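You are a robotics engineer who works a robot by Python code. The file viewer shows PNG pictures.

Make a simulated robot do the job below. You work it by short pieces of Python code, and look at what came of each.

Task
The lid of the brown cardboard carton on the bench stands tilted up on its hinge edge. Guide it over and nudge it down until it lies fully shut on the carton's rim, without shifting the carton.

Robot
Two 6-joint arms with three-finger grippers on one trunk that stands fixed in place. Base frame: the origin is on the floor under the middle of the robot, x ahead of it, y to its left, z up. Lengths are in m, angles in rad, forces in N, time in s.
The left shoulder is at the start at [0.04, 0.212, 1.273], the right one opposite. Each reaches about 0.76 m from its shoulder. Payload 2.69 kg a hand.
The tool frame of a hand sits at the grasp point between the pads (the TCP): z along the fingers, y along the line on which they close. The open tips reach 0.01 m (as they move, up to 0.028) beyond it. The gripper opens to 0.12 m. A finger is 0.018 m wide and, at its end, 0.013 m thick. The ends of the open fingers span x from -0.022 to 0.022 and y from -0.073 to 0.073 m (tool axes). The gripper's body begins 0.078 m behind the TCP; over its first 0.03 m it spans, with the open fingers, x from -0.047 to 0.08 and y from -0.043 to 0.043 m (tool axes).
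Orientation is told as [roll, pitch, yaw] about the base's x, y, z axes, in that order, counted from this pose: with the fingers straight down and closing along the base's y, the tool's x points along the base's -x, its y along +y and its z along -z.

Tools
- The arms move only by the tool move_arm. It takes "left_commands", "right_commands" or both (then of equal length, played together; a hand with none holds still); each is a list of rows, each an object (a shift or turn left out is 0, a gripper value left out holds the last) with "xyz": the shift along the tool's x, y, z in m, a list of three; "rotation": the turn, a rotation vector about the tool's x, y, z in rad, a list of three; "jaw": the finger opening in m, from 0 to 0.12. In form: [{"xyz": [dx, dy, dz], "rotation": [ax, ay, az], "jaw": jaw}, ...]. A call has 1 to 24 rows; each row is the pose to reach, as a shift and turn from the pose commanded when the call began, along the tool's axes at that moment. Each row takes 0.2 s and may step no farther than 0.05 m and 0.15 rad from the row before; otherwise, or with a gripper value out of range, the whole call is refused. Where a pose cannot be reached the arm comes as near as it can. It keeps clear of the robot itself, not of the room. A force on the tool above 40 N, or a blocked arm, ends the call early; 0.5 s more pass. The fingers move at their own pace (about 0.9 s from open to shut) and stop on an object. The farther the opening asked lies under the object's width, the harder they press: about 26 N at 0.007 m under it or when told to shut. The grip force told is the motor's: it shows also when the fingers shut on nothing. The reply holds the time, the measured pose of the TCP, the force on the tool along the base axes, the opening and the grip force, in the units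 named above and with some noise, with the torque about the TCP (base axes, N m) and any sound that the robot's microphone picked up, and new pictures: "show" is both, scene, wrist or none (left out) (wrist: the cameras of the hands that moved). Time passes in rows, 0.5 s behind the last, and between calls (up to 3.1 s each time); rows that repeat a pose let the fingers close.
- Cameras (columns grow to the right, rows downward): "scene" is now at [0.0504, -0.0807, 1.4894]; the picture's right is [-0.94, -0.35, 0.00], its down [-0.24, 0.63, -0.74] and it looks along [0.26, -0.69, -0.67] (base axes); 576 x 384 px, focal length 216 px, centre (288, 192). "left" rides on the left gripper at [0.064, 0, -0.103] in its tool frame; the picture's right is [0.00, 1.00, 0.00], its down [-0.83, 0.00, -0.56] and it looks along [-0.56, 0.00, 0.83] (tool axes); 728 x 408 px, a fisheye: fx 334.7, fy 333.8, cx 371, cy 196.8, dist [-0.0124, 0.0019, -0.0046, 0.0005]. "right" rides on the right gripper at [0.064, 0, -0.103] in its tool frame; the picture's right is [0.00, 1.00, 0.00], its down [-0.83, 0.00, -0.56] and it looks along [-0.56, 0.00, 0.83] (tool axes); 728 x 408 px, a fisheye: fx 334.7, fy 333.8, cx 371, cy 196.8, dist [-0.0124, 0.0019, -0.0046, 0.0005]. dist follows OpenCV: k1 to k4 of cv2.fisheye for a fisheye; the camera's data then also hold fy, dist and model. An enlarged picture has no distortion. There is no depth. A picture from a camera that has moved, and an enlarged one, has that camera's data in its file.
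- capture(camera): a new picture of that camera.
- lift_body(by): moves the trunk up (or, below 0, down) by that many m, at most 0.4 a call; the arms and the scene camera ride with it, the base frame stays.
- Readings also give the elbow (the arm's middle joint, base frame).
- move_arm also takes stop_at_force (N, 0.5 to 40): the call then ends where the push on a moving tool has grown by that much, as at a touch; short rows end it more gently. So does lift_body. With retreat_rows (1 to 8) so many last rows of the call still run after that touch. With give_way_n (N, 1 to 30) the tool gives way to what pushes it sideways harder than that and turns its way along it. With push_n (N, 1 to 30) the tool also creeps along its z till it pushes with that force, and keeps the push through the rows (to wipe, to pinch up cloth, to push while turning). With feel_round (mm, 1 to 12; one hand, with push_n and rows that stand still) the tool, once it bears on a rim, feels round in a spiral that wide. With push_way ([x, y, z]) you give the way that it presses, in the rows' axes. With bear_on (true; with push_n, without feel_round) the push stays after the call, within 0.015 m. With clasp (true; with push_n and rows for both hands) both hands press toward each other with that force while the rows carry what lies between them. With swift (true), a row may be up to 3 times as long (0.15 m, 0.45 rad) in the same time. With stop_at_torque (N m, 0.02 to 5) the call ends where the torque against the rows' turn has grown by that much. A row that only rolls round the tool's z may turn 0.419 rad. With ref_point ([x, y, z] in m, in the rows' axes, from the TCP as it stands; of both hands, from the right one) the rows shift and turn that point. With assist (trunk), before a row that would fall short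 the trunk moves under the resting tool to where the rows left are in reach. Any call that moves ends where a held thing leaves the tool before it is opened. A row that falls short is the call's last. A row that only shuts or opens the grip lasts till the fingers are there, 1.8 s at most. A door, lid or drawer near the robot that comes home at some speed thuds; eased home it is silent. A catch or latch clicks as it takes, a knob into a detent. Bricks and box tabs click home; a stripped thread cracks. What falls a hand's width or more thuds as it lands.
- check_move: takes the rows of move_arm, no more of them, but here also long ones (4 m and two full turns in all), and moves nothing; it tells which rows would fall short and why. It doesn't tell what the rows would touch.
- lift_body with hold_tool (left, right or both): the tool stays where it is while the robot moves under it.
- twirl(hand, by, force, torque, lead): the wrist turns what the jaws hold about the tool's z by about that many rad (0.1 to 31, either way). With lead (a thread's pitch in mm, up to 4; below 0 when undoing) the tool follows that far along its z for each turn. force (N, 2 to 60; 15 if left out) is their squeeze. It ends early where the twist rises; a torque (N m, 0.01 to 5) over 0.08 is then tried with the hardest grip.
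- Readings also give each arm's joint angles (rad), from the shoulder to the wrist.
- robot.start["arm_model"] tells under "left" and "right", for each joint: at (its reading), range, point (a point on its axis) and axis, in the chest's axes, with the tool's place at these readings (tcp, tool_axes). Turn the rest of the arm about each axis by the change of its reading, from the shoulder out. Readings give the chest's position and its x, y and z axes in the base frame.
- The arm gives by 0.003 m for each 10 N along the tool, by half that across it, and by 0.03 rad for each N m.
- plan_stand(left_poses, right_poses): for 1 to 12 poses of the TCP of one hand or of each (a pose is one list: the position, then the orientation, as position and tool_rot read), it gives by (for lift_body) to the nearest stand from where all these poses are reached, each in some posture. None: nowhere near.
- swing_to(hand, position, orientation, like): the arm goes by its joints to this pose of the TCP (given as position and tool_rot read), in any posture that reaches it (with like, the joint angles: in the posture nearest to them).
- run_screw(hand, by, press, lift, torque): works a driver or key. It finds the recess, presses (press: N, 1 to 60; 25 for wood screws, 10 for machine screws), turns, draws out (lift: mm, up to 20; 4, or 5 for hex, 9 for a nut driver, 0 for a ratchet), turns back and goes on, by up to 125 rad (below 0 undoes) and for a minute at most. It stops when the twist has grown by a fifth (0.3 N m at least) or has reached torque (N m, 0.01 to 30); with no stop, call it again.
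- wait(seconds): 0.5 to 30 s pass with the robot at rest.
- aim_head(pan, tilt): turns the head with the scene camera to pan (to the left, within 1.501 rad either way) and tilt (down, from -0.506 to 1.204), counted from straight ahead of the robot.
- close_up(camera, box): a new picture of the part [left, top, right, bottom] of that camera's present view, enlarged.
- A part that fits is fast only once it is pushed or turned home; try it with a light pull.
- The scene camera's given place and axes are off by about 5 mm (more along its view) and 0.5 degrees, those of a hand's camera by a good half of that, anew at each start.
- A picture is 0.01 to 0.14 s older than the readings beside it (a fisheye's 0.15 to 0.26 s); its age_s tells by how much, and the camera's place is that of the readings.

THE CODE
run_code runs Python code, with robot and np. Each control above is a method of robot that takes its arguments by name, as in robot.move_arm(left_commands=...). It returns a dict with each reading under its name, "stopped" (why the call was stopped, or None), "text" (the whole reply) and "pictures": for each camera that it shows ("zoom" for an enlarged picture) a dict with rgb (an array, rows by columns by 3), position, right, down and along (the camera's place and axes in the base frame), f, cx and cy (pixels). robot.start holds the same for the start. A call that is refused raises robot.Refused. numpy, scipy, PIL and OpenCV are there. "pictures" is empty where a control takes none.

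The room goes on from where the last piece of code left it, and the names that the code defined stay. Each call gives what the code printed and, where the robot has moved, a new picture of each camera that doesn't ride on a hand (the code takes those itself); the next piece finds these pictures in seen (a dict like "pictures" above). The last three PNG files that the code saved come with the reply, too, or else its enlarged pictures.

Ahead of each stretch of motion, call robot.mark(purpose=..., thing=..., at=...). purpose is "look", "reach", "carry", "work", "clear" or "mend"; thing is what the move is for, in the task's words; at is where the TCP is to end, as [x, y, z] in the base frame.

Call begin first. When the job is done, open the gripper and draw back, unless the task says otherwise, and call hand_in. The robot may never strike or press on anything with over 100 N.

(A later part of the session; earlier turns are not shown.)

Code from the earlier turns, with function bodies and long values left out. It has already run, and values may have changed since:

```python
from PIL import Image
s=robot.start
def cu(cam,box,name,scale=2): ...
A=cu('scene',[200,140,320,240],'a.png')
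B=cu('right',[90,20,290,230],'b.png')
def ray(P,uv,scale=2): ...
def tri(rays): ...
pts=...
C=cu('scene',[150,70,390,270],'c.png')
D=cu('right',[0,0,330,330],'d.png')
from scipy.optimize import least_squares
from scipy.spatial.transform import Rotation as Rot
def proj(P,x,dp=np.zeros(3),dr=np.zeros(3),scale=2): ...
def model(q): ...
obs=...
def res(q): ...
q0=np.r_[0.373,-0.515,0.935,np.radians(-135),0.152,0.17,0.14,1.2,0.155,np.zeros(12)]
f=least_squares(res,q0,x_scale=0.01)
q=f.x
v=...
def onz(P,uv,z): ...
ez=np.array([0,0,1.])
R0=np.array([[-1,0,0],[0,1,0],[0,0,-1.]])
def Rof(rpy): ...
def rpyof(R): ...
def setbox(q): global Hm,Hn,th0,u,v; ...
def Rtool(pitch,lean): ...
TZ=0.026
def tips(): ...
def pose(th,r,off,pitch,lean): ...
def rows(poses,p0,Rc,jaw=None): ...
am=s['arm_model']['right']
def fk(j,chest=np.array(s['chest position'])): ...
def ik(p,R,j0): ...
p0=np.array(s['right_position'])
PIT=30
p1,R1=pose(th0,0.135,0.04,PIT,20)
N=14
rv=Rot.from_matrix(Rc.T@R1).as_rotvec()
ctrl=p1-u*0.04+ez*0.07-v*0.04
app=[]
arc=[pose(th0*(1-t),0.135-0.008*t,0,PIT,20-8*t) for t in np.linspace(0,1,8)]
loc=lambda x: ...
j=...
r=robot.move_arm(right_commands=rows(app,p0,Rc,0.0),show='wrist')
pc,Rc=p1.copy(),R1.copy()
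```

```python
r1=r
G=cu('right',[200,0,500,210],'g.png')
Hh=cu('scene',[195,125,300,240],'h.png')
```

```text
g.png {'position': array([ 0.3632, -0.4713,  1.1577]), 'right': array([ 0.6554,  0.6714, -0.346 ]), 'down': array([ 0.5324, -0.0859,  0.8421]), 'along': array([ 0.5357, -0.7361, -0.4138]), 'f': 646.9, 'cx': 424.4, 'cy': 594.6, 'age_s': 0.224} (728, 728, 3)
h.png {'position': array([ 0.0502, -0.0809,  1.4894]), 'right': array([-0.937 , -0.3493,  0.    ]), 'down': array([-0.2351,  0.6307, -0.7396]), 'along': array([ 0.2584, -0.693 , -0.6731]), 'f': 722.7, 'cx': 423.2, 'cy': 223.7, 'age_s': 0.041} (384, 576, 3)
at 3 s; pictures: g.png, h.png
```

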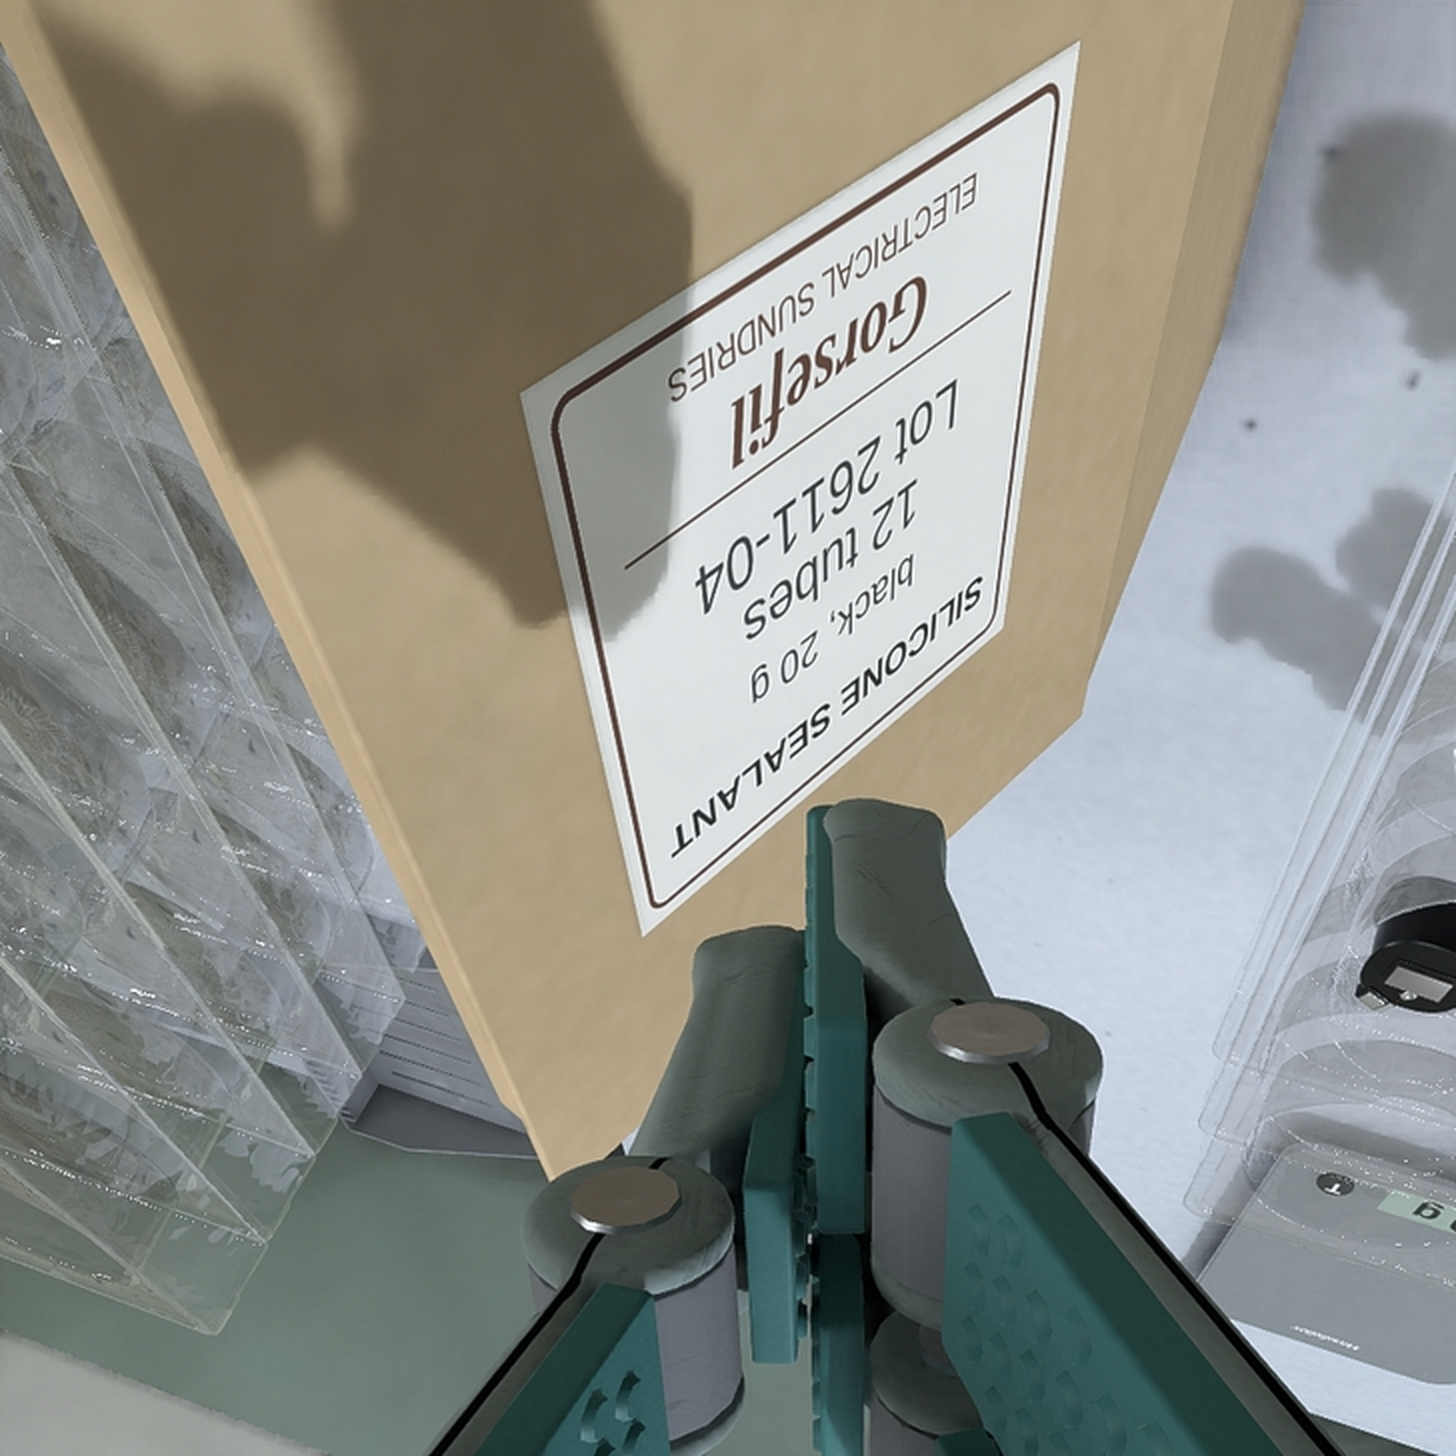

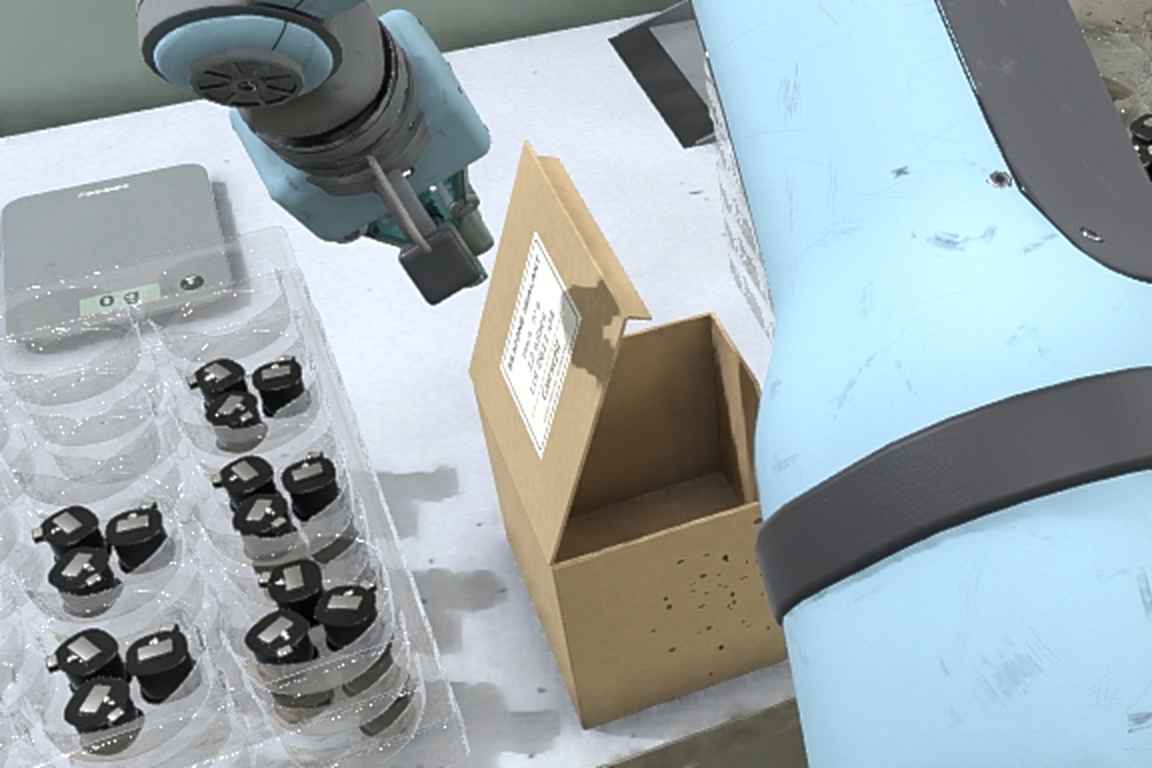

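```python
def model2(q):
    m=model(q);yaw=q[3];th=q[7]
    uu=np.array([np.cos(yaw),np.sin(yaw),0]);vv=np.cross(ez,uu);d=uu*np.cos(th)+ez*np.sin(th);n=-uu*np.sin(th)+ez*np.cos(th)
    r0,r1_,v0,v1,o=q[21:26];h=q[:3]+n*o
    m.update(lab1=h+r1_*d+v0*vv,lab2=h+r0*d+v0*vv,lab3=h+r1_*d+v1*vv,lab4=h+r0*d+v1*vv,botFH=m['rimFH']-q[6]*ez)
    return m
obs2=obs+[(0,A,k,pts[k][0]) for k in['lab1','lab2','lab3']]+[(0,A,'lab4',(393,307))]+[(1,B,k,pts[k][1]) for k in['lab1','lab2','lab3']]+[(1,G,'lab1',(520,393)),(1,G,'lab2',(1080,40)),(1,G,'lab3',(642,937)),(1,G,'lab4',(1003,627)),(1,G,'rimFH',(1082,714)),(1,G,'botFH',(1216,358))]
def camR(P):return np.column_stack([P['right'],P['down'],P['along']])
def res2(q):
    m=model2(q);r=[]
    for c,P,k,uv in obs2:
        Rk=camR(P)
        r+=list((proj(P,m[k],Rk@q[9+6*c:12+6*c],Rk@q[12+6*c:15+6*c])-uv)/2.5)
    r+=list(q[9:12]/0.005)+list(q[12:15]/0.008)+list(q[15:18]/0.003)+list(q[18:21]/0.005)+[q[25]/0.002]
    return np.array(r)
f=least_squares(res2,np.r_[q[:9],np.zeros(12),0.04,0.12,0.043,0.13,0],x_scale=0.01);q2=f.x
print(q2.round(4),np.degrees(q2[[3,7]]),f.fun.round(1))
print(np.sqrt(np.diag(np.linalg.inv(f.jac.T@f.jac))).round(4))
# fingertips in the tool frame
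Rm=Rof(r1['right_tool_rot']);pm=np.array(r1['right_position'])
for uv,x in [((815,806),0.022),((870,799),0.022),((760,926),0.009)]:
    o,d=ray(G,uv);o=Rm.T@(o-pm);d=Rm.T@d;print(o+d*(x-o[0])/d[0])
print('stack far top',tri([ray(C,(557,166)),ray(D,(137,790)),ray(G,(218,1335))]))
```

```text
[ 3.7120e-01 -5.1830e-01  9.2850e-01 -2.3522e+00  1.5690e-01  1.7740e-01
  1.4010e-01  1.2099e+00  1.5950e-01  4.6000e-03 -7.0000e-04 -3.8000e-03
 -0.0000e+00  4.2000e-03 -3.6000e-03  1.3000e-03  6.0000e-04  3.2000e-03
  3.4000e-03 -4.1000e-03  1.4000e-03  4.1000e-02  1.3080e-01  4.1900e-02
  1.2600e-01  3.2000e-03] [-134.77263416   69.32295322] [ 0.5  1.  -0.5  0.3 -0.6 -0.7  0.3 -0.6 -0.7 -0.1  0.9 -0.7 -0.2 -0.1
  0.6  0.6  1.4  0.  -0.1  0.  -1.4  1.1 -1.1  0.2  0.   1.5  0.4 -0.5
 -0.5 -0.8  0.4  0.8 -0.5  0.1  0.4  0.3  0.8 -0.5 -0.4 -0.6 -0.4 -0.9
  0.   0.7 -0.1 -0.4  0.4  0.1 -0.3  0.2 -1.4  0.   1.8 -0.9  0.9 -0.1
 -0.8 -0.   0.5 -0.5  0.4  0.2  1.1  0.7 -0.8  0.3  1.6]
[0.0021 0.0023 0.0043 0.0036 0.0014 0.0015 0.0018 0.0041 0.0015 0.0033
 0.0033 0.004  0.0038 0.0039 0.0039 0.002  0.0025 0.0013 0.0025 0.0031
 0.0023 0.0023 0.0024 0.0017 0.002  0.0011]
[ 0.022      -0.00660544  0.03524269]
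[ 0.022      -0.0006429   0.03780398]
[ 0.009      -0.01288296  0.03342693]
stack far top (array([ 0.4871689 , -0.9514955 ,  1.09061086]), [0.0018, 0.0017, 0.0006])
at 3 s; pictures: none, as the robot has not moved
```

```python
setbox(q2);TZ=0.028
def arcpose(deg):
    d0=np.degrees(th0)
    rr=np.interp(deg,[0,15,35,d0],[0.127,0.127,0.129,0.140])
    return pose(np.radians(deg),rr,0.003,PIT,np.interp(deg,[14,d0],[12,20]))
degs=[67.5,64.5,61,57,53,48.5,44,39.5,35,30.5,26,22,18.5,15.5,14]
pk,Rk=arcpose(np.degrees(th0))
path=[(pc+(pk-pc)*t+ez*0.004*np.sin(np.pi*t),Rk) for t in(0.15,0.42,0.7,0.92)]+[arcpose(d) for d in degs]
print(loc(pc));[print(loc(p)) for p,_ in path]
robot.mark(purpose='work',thing='lid of the brown cardboard carton',at=path[-1][0].tolist())
r=robot.move_arm(right_commands=rows(path,pc,Rc),show='wrist')
print(r['text'])
pc,Rc=path[-1]
Image.fromarray(r['pictures']['right']['rgb']).save('r2.png')
I=cu('scene',[200,140,320,240],'i.png')
```

```text
[-0.01   0.069  1.103]
[-0.004  0.07   1.103]
[0.006 0.071 1.1  ]
[0.016 0.073 1.095]
[0.024 0.074 1.09 ]
[0.031 0.075 1.086]
[0.038 0.075 1.083]
[0.046 0.075 1.079]
[0.055 0.075 1.073]
[0.063 0.075 1.067]
[0.071 0.075 1.06 ]
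[0.079 0.075 1.053]
[0.086 0.075 1.045]
[0.092 0.075 1.037]
[0.098 0.075 1.029]
[0.103 0.075 1.021]
[0.108 0.075 1.013]
[0.111 0.075 1.006]
[0.114 0.075 1.   ]
[0.115 0.075 0.997]
t: 7.4
left_position: [0.5522, 0.2113, 1.044]
left_tool_rot: [0.001, 0.001, 0.0]
left_force: [0.6, 0.3, -0.3]
left_wrist_torque: [-0.03, -0.01, 0.01]
left_width: 0.1201
left_finger_force: 0.0
left_joint angles: [1.196, 0.0, 0.0, 0.801, 0.0, -1.997, 0.0]
left_elbow: [0.323, 0.2129, 1.1883]
right_position: [0.3437, -0.6524, 0.9971]
right_tool_rot: [-0.247, -0.512, -0.653]
right_force: [0.1, 0.4, 1.0]
right_wrist_torque: [0.02, 0.01, -0.02]
right_width: 0.0
right_finger_force: 19.7
right_joint angles: [-0.527, 1.721, 0.0, 1.503, 1.103, -0.866, 1.028]
right_elbow: [0.0863, -0.5019, 1.2978]
right joints allow a turn about the tool's z of: [2.094, -4.014]
trunk travel left (down, up): [-0.4, 0.097]
chest position: [0.0006, 0.0001, 1.2728]
chest axes: [[1.0, 0.0, -0.0001], [0.0, 1.0, 0.0004], [0.0001, -0.0004, 1.0]]
head pan, tilt: [-1.215, 0.738]
i.png {'position': array([ 0.0502, -0.0811,  1.4893]), 'right': array([-0.937 , -0.3493,  0.    ]), 'down': array([-0.2351,  0.6308, -0.7395]), 'along': array([ 0.2583, -0.6929, -0.6732]), 'f': 831.1, 'cx': 395.5, 'cy': 199.7, 'age_s': 0.05} (384, 576, 3)
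at 7 s; pictures: scene, r2.png, i.png
```

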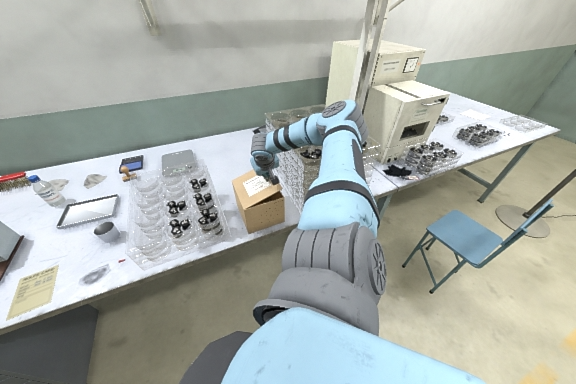

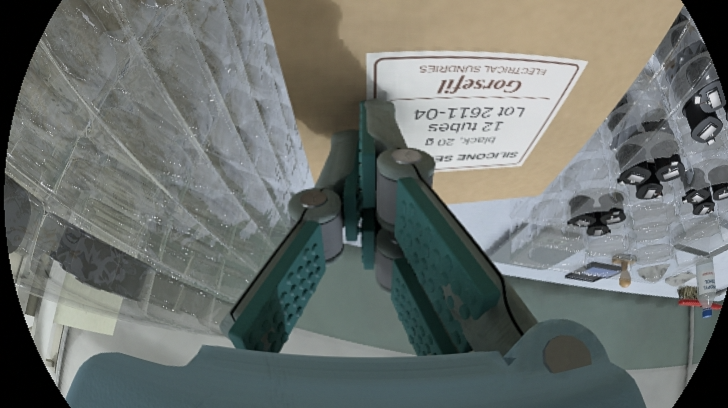

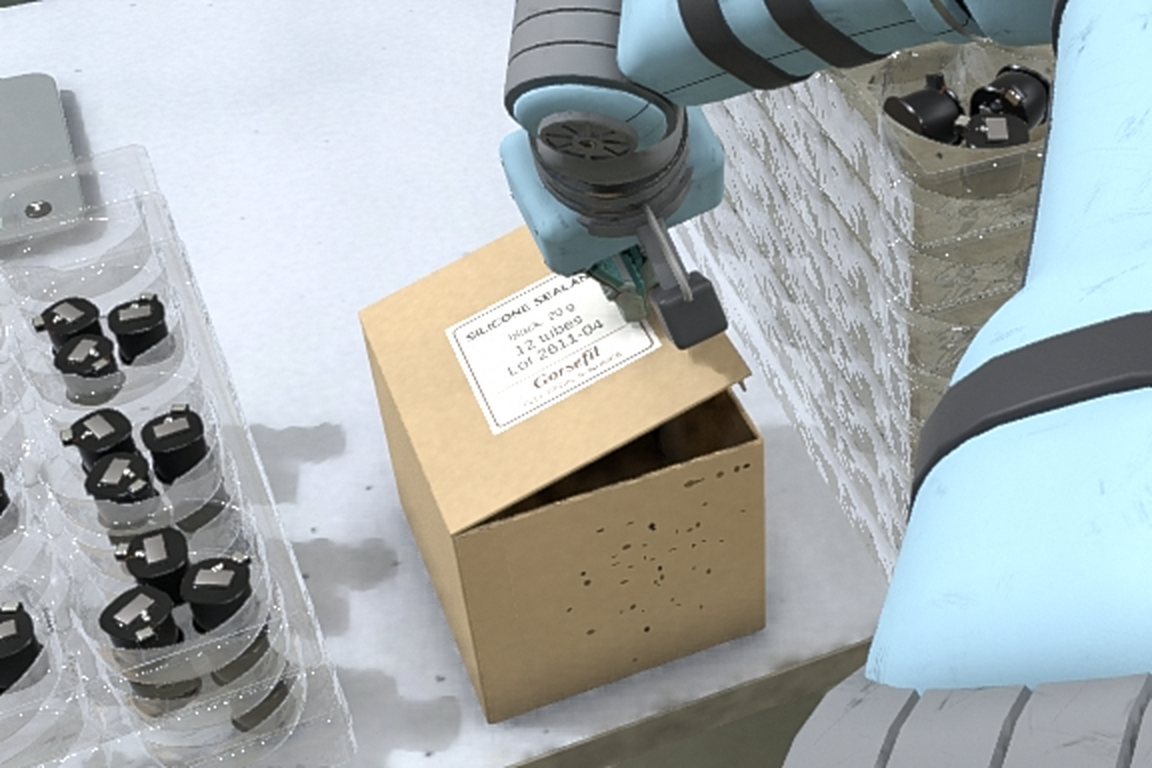

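```python
def lidpx(P,deg,c=0,k='lidN'):
    qq=q2.copy();qq[7]=np.radians(deg);Rk=camR(P)
    return proj(P,model2(qq)[k],Rk@q2[9+6*c:12+6*c],Rk@q2[12+6*c:15+6*c]).round(1)
for d in(0,12,14,16,18):print(d,lidpx(I,d))
path=[arcpose(d) for d in[12.5,10.5,8.5,7,5.5,4.2,3,2,1.2,0.5,-0.1,-0.7,-1.3,-1.8]]
robot.mark(purpose='work',thing='lid of the brown cardboard carton',at=arcpose(0)[0].tolist())
r=robot.move_arm(right_commands=rows(path,pc,Rc),stop_at_force=5,show='wrist')
print(r['text'])
Image.fromarray(r['pictures']['right']['rgb']).save('r3.png')
J=cu('scene',[200,140,320,240],'j.png')
```

```text
0 [768.3 438.9]
12 [761.4 390.7]
14 [758.9 383. ]
16 [756.1 375.3]
18 [752.8 367.8]
t: 10.6
left_position: [0.5524, 0.2115, 1.0438]
left_tool_rot: [0.001, 0.001, 0.0]
left_force: [-0.2, 1.1, -0.5]
left_wrist_torque: [-0.02, -0.04, 0.01]
left_width: 0.1201
left_finger_force: 0.0
left_joint angles: [1.196, 0.0, 0.0, 0.801, 0.0, -1.997, 0.0]
left_elbow: [0.323, 0.2129, 1.1883]
right_position: [0.3395, -0.6575, 0.9636]
right_tool_rot: [-0.249, -0.512, -0.653]
right_force: [0.0, 0.1, 0.5]
right_wrist_torque: [-0.02, 0.0, -0.01]
right_width: 0.0
right_finger_force: 19.8
right_joint angles: [-0.803, 1.841, 0.0, 1.44, 1.134, -0.634, 1.187]
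right_elbow: [0.1163, -0.4953, 1.3075]
right joints allow a turn about the tool's z of: [1.745, -4.189]
trunk travel left (down, up): [-0.4, 0.097]
chest position: [0.0009, 0.0003, 1.2728]
chest axes: [[1.0, 0.0, -0.0003], [0.0, 1.0, 0.0002], [0.0003, -0.0002, 1.0]]
head pan, tilt: [-1.215, 0.738]
j.png {'position': array([ 0.0505, -0.0809,  1.4893]), 'right': array([-9.370e-01, -3.493e-01,  2.000e-04]), 'down': array([-0.2353,  0.6306, -0.7395]), 'along': array([ 0.2582, -0.693 , -0.6731]), 'f': 831.1, 'cx': 395.5, 'cy': 199.7, 'age_s': 0.023} (384, 576, 3)
at 11 s; pictures: scene, r3.png, j.png
```

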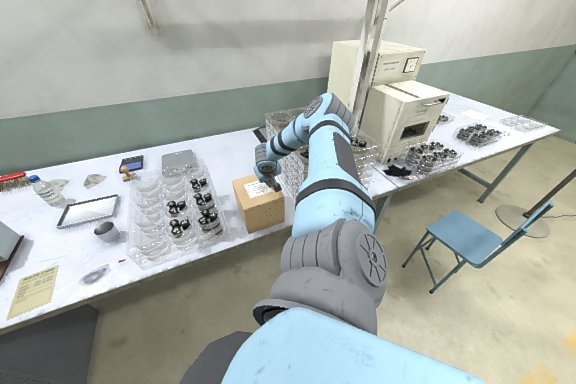

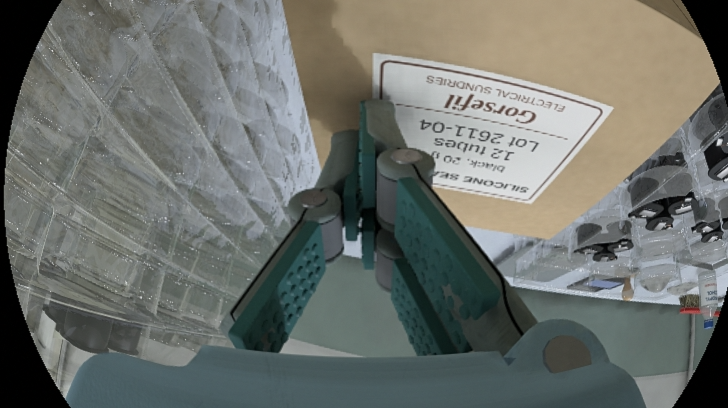

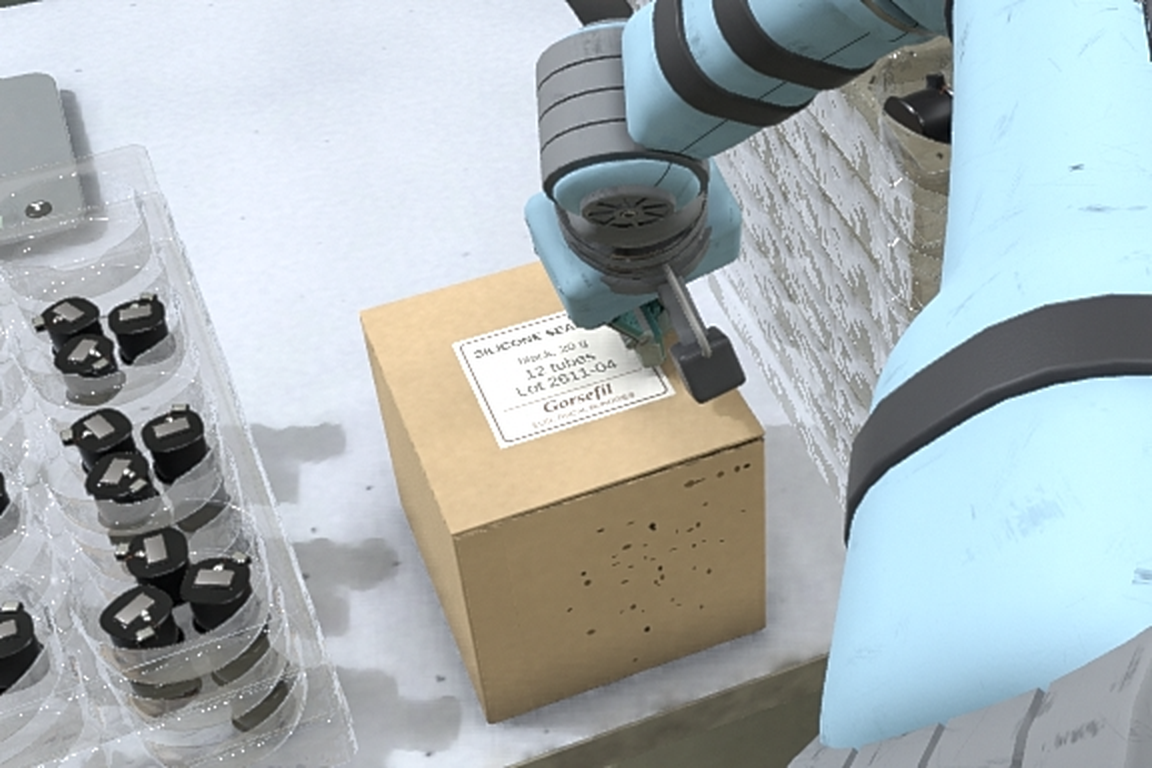

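```python
pc,Rc=path[-1]
path=[(pc-ez*d,Rc) for d in np.arange(1,8)*0.0009]
robot.mark(purpose='work',thing='lid of the brown cardboard carton',at=(pc-ez*0.004).tolist())
r=robot.move_arm(right_commands=rows(path,pc,Rc),stop_at_force=3.5)
print(r['text'])
K=cu('scene',[235,185,300,235],'k.png')
```

```text
t: 12.6
left_position: [0.552, 0.2118, 1.044]
left_tool_rot: [0.001, 0.001, 0.0]
left_force: [-0.2, -0.8, -0.3]
left_wrist_torque: [0.02, -0.02, -0.01]
left_width: 0.1201
left_finger_force: 0.1
left_joint angles: [1.196, 0.0, 0.0, 0.801, 0.0, -1.997, 0.0]
left_elbow: [0.323, 0.2129, 1.1883]
right_position: [0.3395, -0.6571, 0.9622]
right_tool_rot: [-0.249, -0.512, -0.653]
right_force: [-0.1, -0.5, 1.6]
right_wrist_torque: [-0.01, 0.03, 0.01]
right_width: 0.0
right_finger_force: 19.4
right_joint angles: [-0.834, 1.859, 0.0, 1.433, 1.134, -0.609, 1.211]
right_elbow: [0.1158, -0.4938, 1.3065]
right joints allow a turn about the tool's z of: [1.745, -4.189]
trunk travel left (down, up): [-0.4, 0.097]
chest position: [0.0004, 0.0007, 1.2728]
chest axes: [[1.0, -0.0001, 0.0001], [0.0001, 1.0, -0.0002], [-0.0001, 0.0002, 1.0]]
head pan, tilt: [-1.215, 0.738]
stopped in row 7 (right hand): the force on the tool changed by as much as was asked; the commanded pose now lies on the row's line, as far along as the tool got
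k.png {'position': array([ 0.05  , -0.0803,  1.4894]), 'right': array([-0.937 , -0.3493,  0.    ]), 'down': array([-0.235 ,  0.6304, -0.7399]), 'along': array([ 0.2584, -0.6933, -0.6727]), 'f': 1662.3, 'cx': 445.4, 'cy': 53.8, 'age_s': 0.031} (384, 576, 3)
at 13 s; pictures: scene, k.png
```

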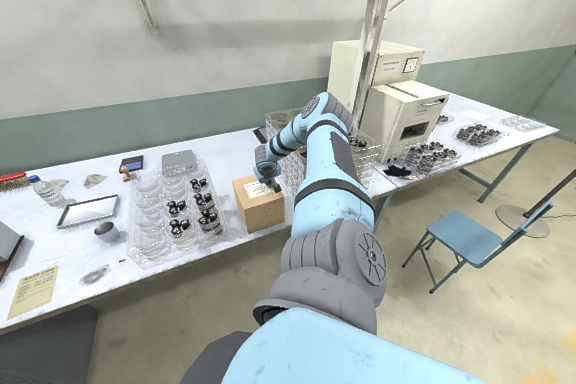

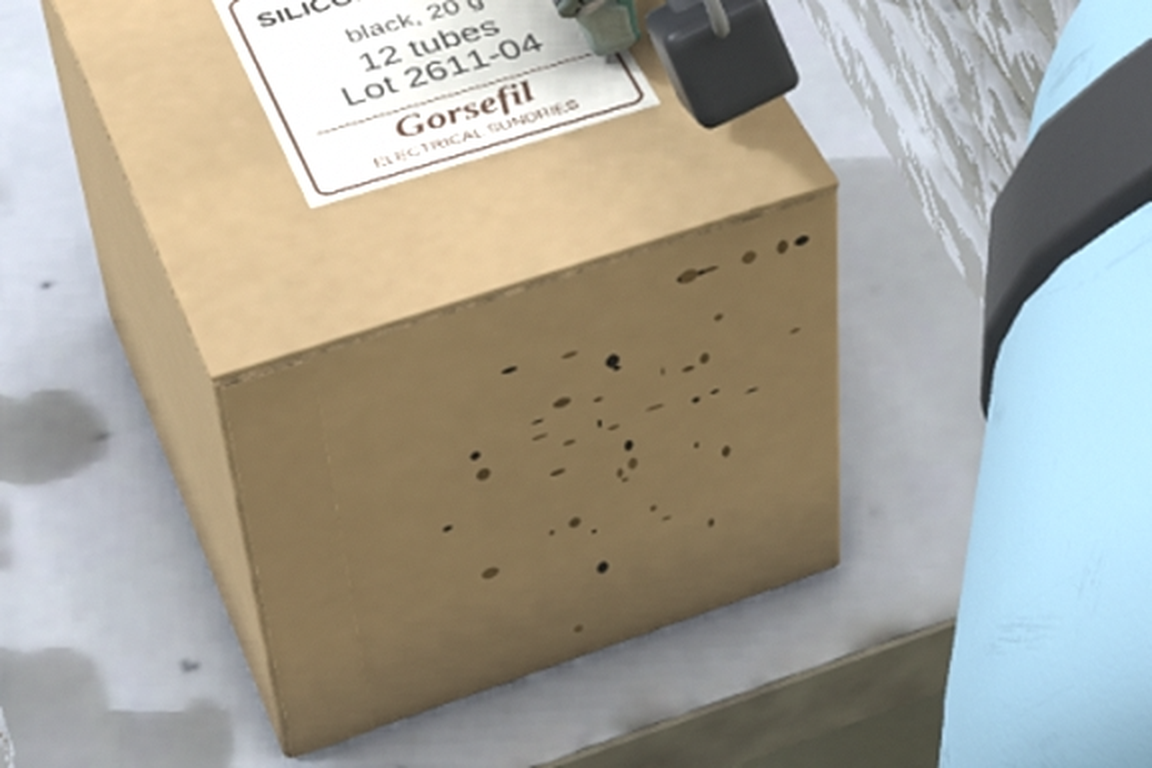

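```python
pc=np.array(r['right_position'])
pe=pc+ez*0.15-u*0.06-v*0.08
ctrl=pc+ez*0.08-u*0.015
path=[];N=10
for i in range(1,N+1):
    t=0.5-0.5*np.cos(np.pi*i/N);path.append(((1-t)**2*pc+2*t*(1-t)*ctrl+t*t*pe,Rc))
cmd=rows(path,pc,Rc,[0,0,0,0]+[0.12]*6)
chk=robot.check_move(right_commands=cmd)['text'];print(chk)
if 'every row is in reach' in chk:
    robot.mark(purpose='clear',thing='lid of the brown cardboard carton',at=pe.tolist())
    r=robot.move_arm(right_commands=cmd,show='wrist')
    print(r['text'])
    Image.fromarray(r['pictures']['right']['rgb']).save('r4.png')
    L=cu('scene',[200,140,320,240],'l.png')
    M=cu('scene',[235,185,300,235],'m.png')
```

```text
right hand would fall short: row 4, 5, 6, 7, 8, 9, 10 (row 4: the arm can't take that pose from this posture; short by 0.012 m and 0.0 rad; the last pose is in reach with the trunk moved by -0.1 m; with assist the robot looks for a place from which the rows are in reach)
at 13 s; pictures: scene
```

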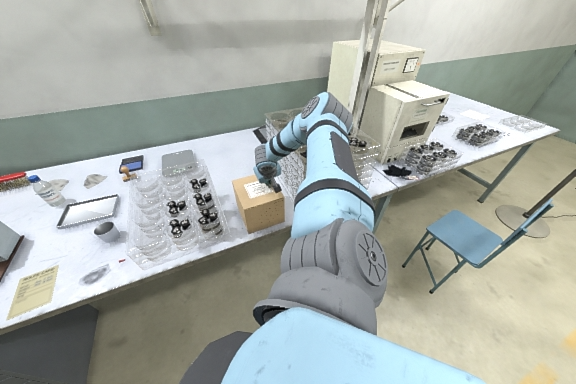

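```python
def mk(pe,ctrl,Re,N=10):
    rv=Rot.from_matrix(Rc.T@Re).as_rotvec();path=[]
    for i in range(1,N+1):
        t=0.5-0.5*np.cos(np.pi*i/N);path.append(((1-t)**2*pc+2*t*(1-t)*ctrl+t*t*pe,Rc@Rot.from_rotvec(rv*t).as_matrix()))
    return path
cands=[path,mk(pc+ez*0.14-u*0.09-v*0.02,pc+ez*0.06-u*0.02,Rtool(27,20)),mk(pc+ez*0.14-u*0.09,pc+ez*0.06-u*0.02,Rtool(20,15))]
for pa in cands:
    j=np.array(r['right_joint angles'])
    for p,R in pa:
        j,e=ik(p,R,j);P=fk(j)[2];print(loc(p),j.round(2),round(e,4),'elbow',loc(P[3]))
    print(robot.check_move(right_commands=rows(pa,pc,Rc))['text'])
```

```text
[0.12  0.075 0.966] [-0.79  1.84 -0.    1.44  1.14 -0.64  1.17] 0.0 elbow [ 0.164 -0.199  1.307]
[0.118 0.075 0.977] [-0.69  1.79 -0.    1.47  1.13 -0.72  1.12] 0.0 elbow [ 0.174 -0.205  1.305]
[0.113 0.072 0.995] [-0.5   1.69 -0.    1.51  1.08 -0.89  1.03] 0.0 elbow [ 0.192 -0.216  1.291]
[0.107 0.066 1.016] [-0.27  1.57 -0.    1.56  1.01 -1.12  0.92] 0.0035 elbow [ 0.204 -0.225  1.266]
[0.098 0.055 1.04 ] [-0.17  1.57 -0.    1.62  1.02 -1.25  0.92] 0.009 elbow [ 0.204 -0.225  1.268]
[0.088 0.041 1.063] [-0.09  1.57 -0.    1.7   1.02 -1.38  0.94] 0.0135 elbow [ 0.204 -0.225  1.271]
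[0.078 0.025 1.083] [-0.01  1.57  0.    1.78  1.03 -1.5   0.97] 0.0164 elbow [ 0.204 -0.225  1.273]
[0.069 0.01  1.099] [ 0.06  1.57  0.    1.86  1.04 -1.6   1.01] 0.0175 elbow [ 0.204 -0.225  1.274]
[ 6.300e-02 -1.000e-03  1.109e+00] [ 0.1   1.57  0.    1.91  1.05 -1.66  1.04] 0.0176 elbow [ 0.204 -0.225  1.275]
[ 0.061 -0.005  1.112] [ 0.11  1.57  0.    1.93  1.06 -1.68  1.05] 0.0175 elbow [ 0.204 -0.225  1.276]
right hand would fall short: row 4, 5, 6, 7, 8, 9, 10 (row 4: the arm can't take that pose from this posture; short by 0.012 m and 0.0 rad; the last pose is in reach with the trunk moved by -0.1 m; with assist the robot looks for a place from which the rows are in reach)
[0.12  0.075 0.965] [-0.8   1.85 -0.    1.44  1.15 -0.64  1.18] 0.0 elbow [ 0.161 -0.198  1.308]
[0.117 0.075 0.974] [-0.76  1.84  0.    1.46  1.16 -0.68  1.16] 0.0 elbow [ 0.163 -0.199  1.311]
[0.11  0.074 0.988] [-0.7   1.84 -0.    1.48  1.17 -0.76  1.13] 0.0 elbow [ 0.165 -0.201  1.316]
[0.101 0.073 1.006] [-0.64  1.87 -0.    1.51  1.19 -0.83  1.11] 0.0 elbow [ 0.163 -0.201  1.325]
[0.088 0.07  1.027] [-0.6   1.91 -0.    1.55  1.23 -0.9   1.11] 0.0 elbow [ 0.156 -0.201  1.339]
[0.073 0.067 1.049] [-0.58  1.98 -0.    1.58  1.29 -0.95  1.12] 0.0 elbow [ 0.144 -0.2    1.357]
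[0.058 0.063 1.07 ] [-0.57  2.07 -0.    1.6   1.36 -0.98  1.13] 0.0 elbow [ 0.129 -0.2    1.375]
[0.044 0.059 1.087] [-0.56  2.14 -0.    1.61  1.42 -1.    1.13] 0.0 elbow [ 0.115 -0.2    1.391]
[0.034 0.056 1.098] [-0.56  2.19 -0.    1.62  1.47 -1.01  1.13] 0.0 elbow [ 0.105 -0.202  1.402]
[0.031 0.055 1.102] [-0.56  2.21 -0.    1.62  1.49 -1.01  1.13] 0.0 elbow [ 0.101 -0.202  1.406]
every row is in reach
[0.12  0.075 0.965] [-0.8   1.85 -0.    1.44  1.16 -0.63  1.17] 0.0 elbow [ 0.161 -0.198  1.309]
[0.117 0.075 0.974] [-0.76  1.85  0.    1.44  1.2  -0.68  1.13] 0.0 elbow [ 0.162 -0.199  1.312]
[0.11  0.075 0.988] [-0.71  1.86  0.    1.45  1.25 -0.73  1.07] 0.0 elbow [ 0.162 -0.199  1.318]
[0.101 0.075 1.006] [-0.67  1.9   0.    1.45  1.33 -0.79  1.02] 0.0 elbow [ 0.156 -0.198  1.329]
[0.088 0.075 1.027] [-0.65  1.96  0.    1.45  1.44 -0.84  0.97] 0.0 elbow [ 0.145 -0.196  1.345]
[0.073 0.075 1.049] [-0.64  2.04  0.    1.43  1.56 -0.87  0.93] 0.0 elbow [ 0.129 -0.194  1.363]
[0.058 0.075 1.07 ] [-0.65  2.12  0.    1.4   1.68 -0.9   0.88] 0.0 elbow [ 0.111 -0.193  1.379]
[0.044 0.075 1.087] [-0.66  2.19  0.    1.37  1.78 -0.93  0.84] 0.0 elbow [ 0.095 -0.193  1.392]
[0.034 0.075 1.098] [-0.67  2.24  0.    1.35  1.85 -0.95  0.81] 0.0 elbow [ 0.084 -0.194  1.399]
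[0.031 0.075 1.102] [-0.67  2.26  0.    1.34  1.88 -0.95  0.8 ] 0.0 elbow [ 0.08  -0.194  1.401]
every row is in reach
at 13 s; pictures: scene
```

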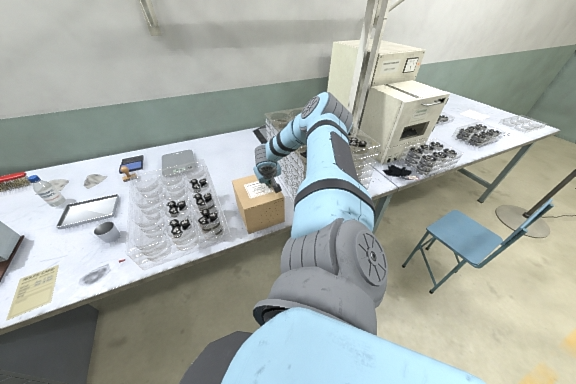

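```python
path=cands[1]
robot.mark(purpose='clear',thing='lid of the brown cardboard carton',at=path[-1][0].tolist())
r=robot.move_arm(right_commands=rows(path,pc,Rc,[0,0,0,0]+[0.12]*6),show='wrist')
print(r['text']);pc,Rc=path[-1]
Image.fromarray(r['pictures']['right']['rgb']).save('r4.png')
L=cu('scene',[200,140,320,240],'l.png')
M=cu('scene',[235,185,300,235],'m.png')
```

```text
t: 14.8
left_position: [0.5524, 0.2117, 1.0437]
left_tool_rot: [0.001, 0.001, 0.0]
left_force: [-0.4, -0.2, -0.4]
left_wrist_torque: [0.0, 0.01, 0.03]
left_width: 0.1201
left_finger_force: 0.1
left_joint angles: [1.196, 0.0, 0.0, 0.801, 0.0, -1.997, 0.0]
left_elbow: [0.323, 0.2129, 1.1883]
right_position: [0.3884, -0.5789, 1.1022]
right_tool_rot: [-0.394, -0.444, -0.604]
right_force: [-0.1, 0.5, -0.7]
right_wrist_torque: [-0.02, 0.0, 0.03]
right_width: 0.12
right_finger_force: 0.1
right_joint angles: [-0.559, 2.204, 0.0, 1.628, 1.475, -1.011, 1.141]
right_elbow: [0.1557, -0.4463, 1.4054]
right joints allow a turn about the tool's z of: [1.745, -4.014]
trunk travel left (down, up): [-0.4, 0.097]
chest position: [0.0009, 0.0005, 1.2728]
chest axes: [[1.0, 0.0, -0.0003], [0.0, 1.0, 0.0], [0.0003, 0.0, 1.0]]
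head pan, tilt: [-1.215, 0.738]
l.png {'position': array([ 0.0505, -0.0806,  1.4894]), 'right': array([-9.370e-01, -3.493e-01,  3.000e-04]), 'down': array([-0.2353,  0.6305, -0.7397]), 'along': array([ 0.2582, -0.6931, -0.673 ]), 'f': 831.1, 'cx': 395.5, 'cy': 199.7, 'age_s': 0.042} (384, 576, 3)
m.png {'position': array([ 0.0505, -0.0806,  1.4894]), 'right': array([-9.370e-01, -3.493e-01,  3.000e-04]), 'down': array([-0.2353,  0.6305, -0.7397]), 'along': array([ 0.2582, -0.6931, -0.673 ]), 'f': 1662.3, 'cx': 445.4, 'cy': 53.8, 'age_s': 0.042} (384, 576, 3)
at 15 s; pictures: scene, r4.png, l.png, m.png
```

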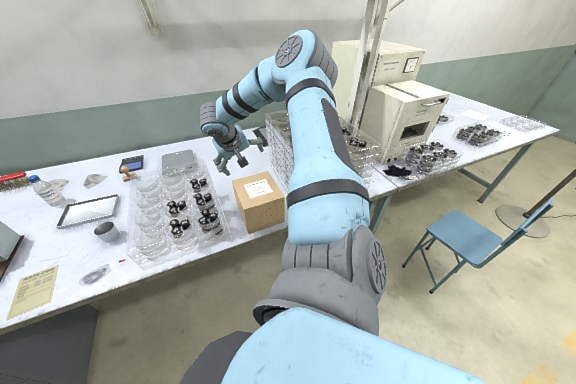

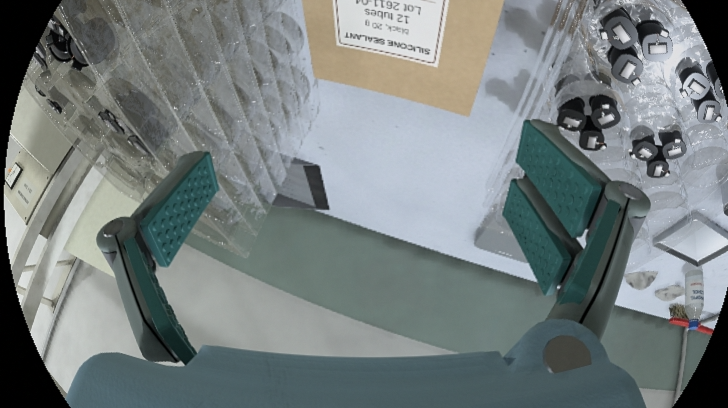

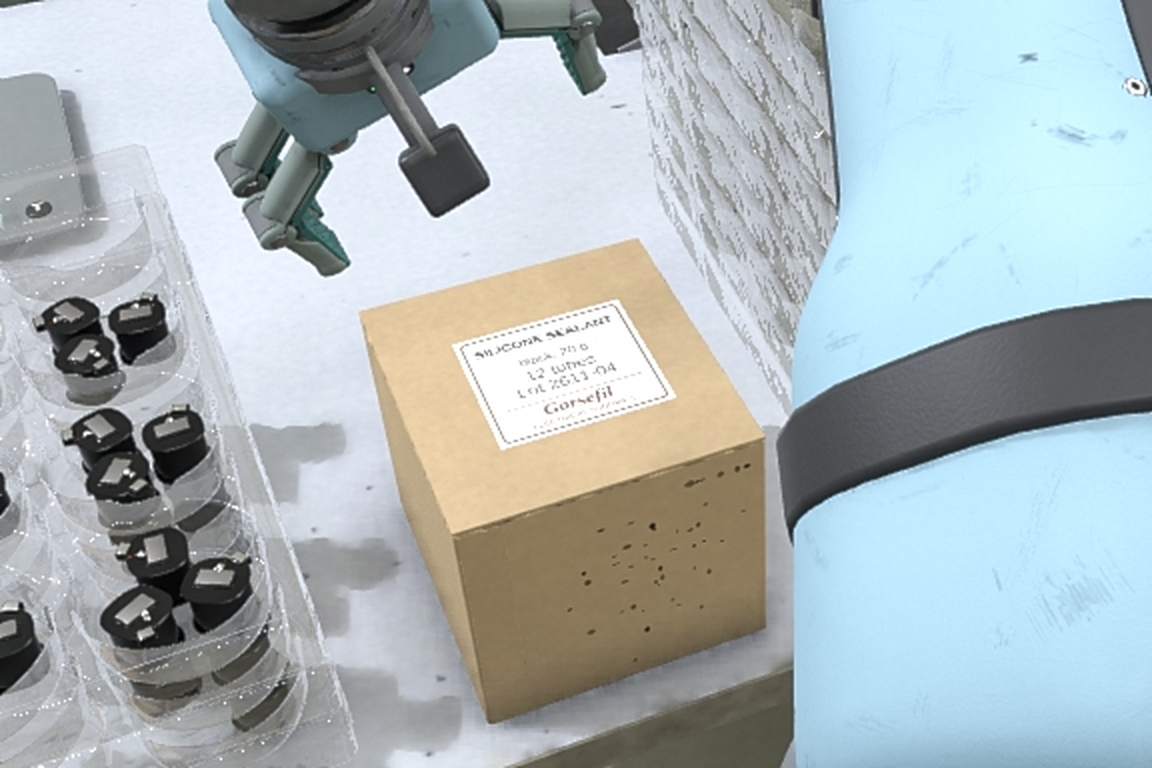

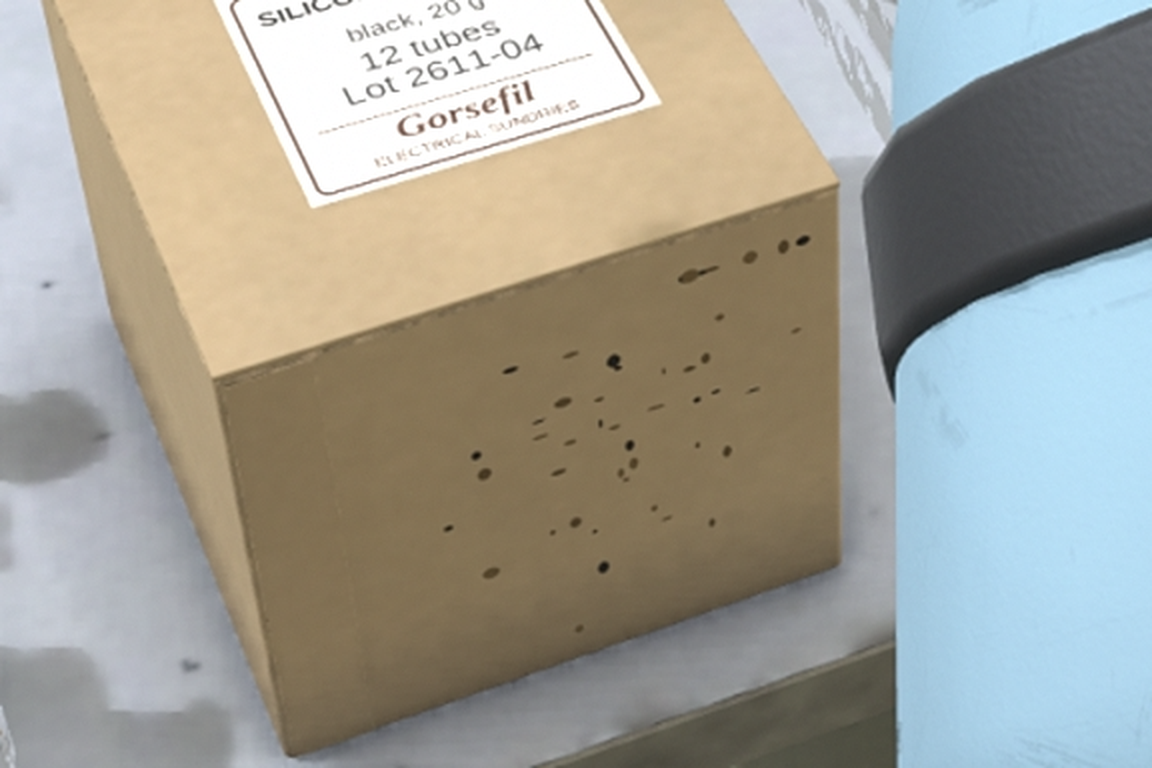

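Request:
hand_in()

```text
Handed in.
```

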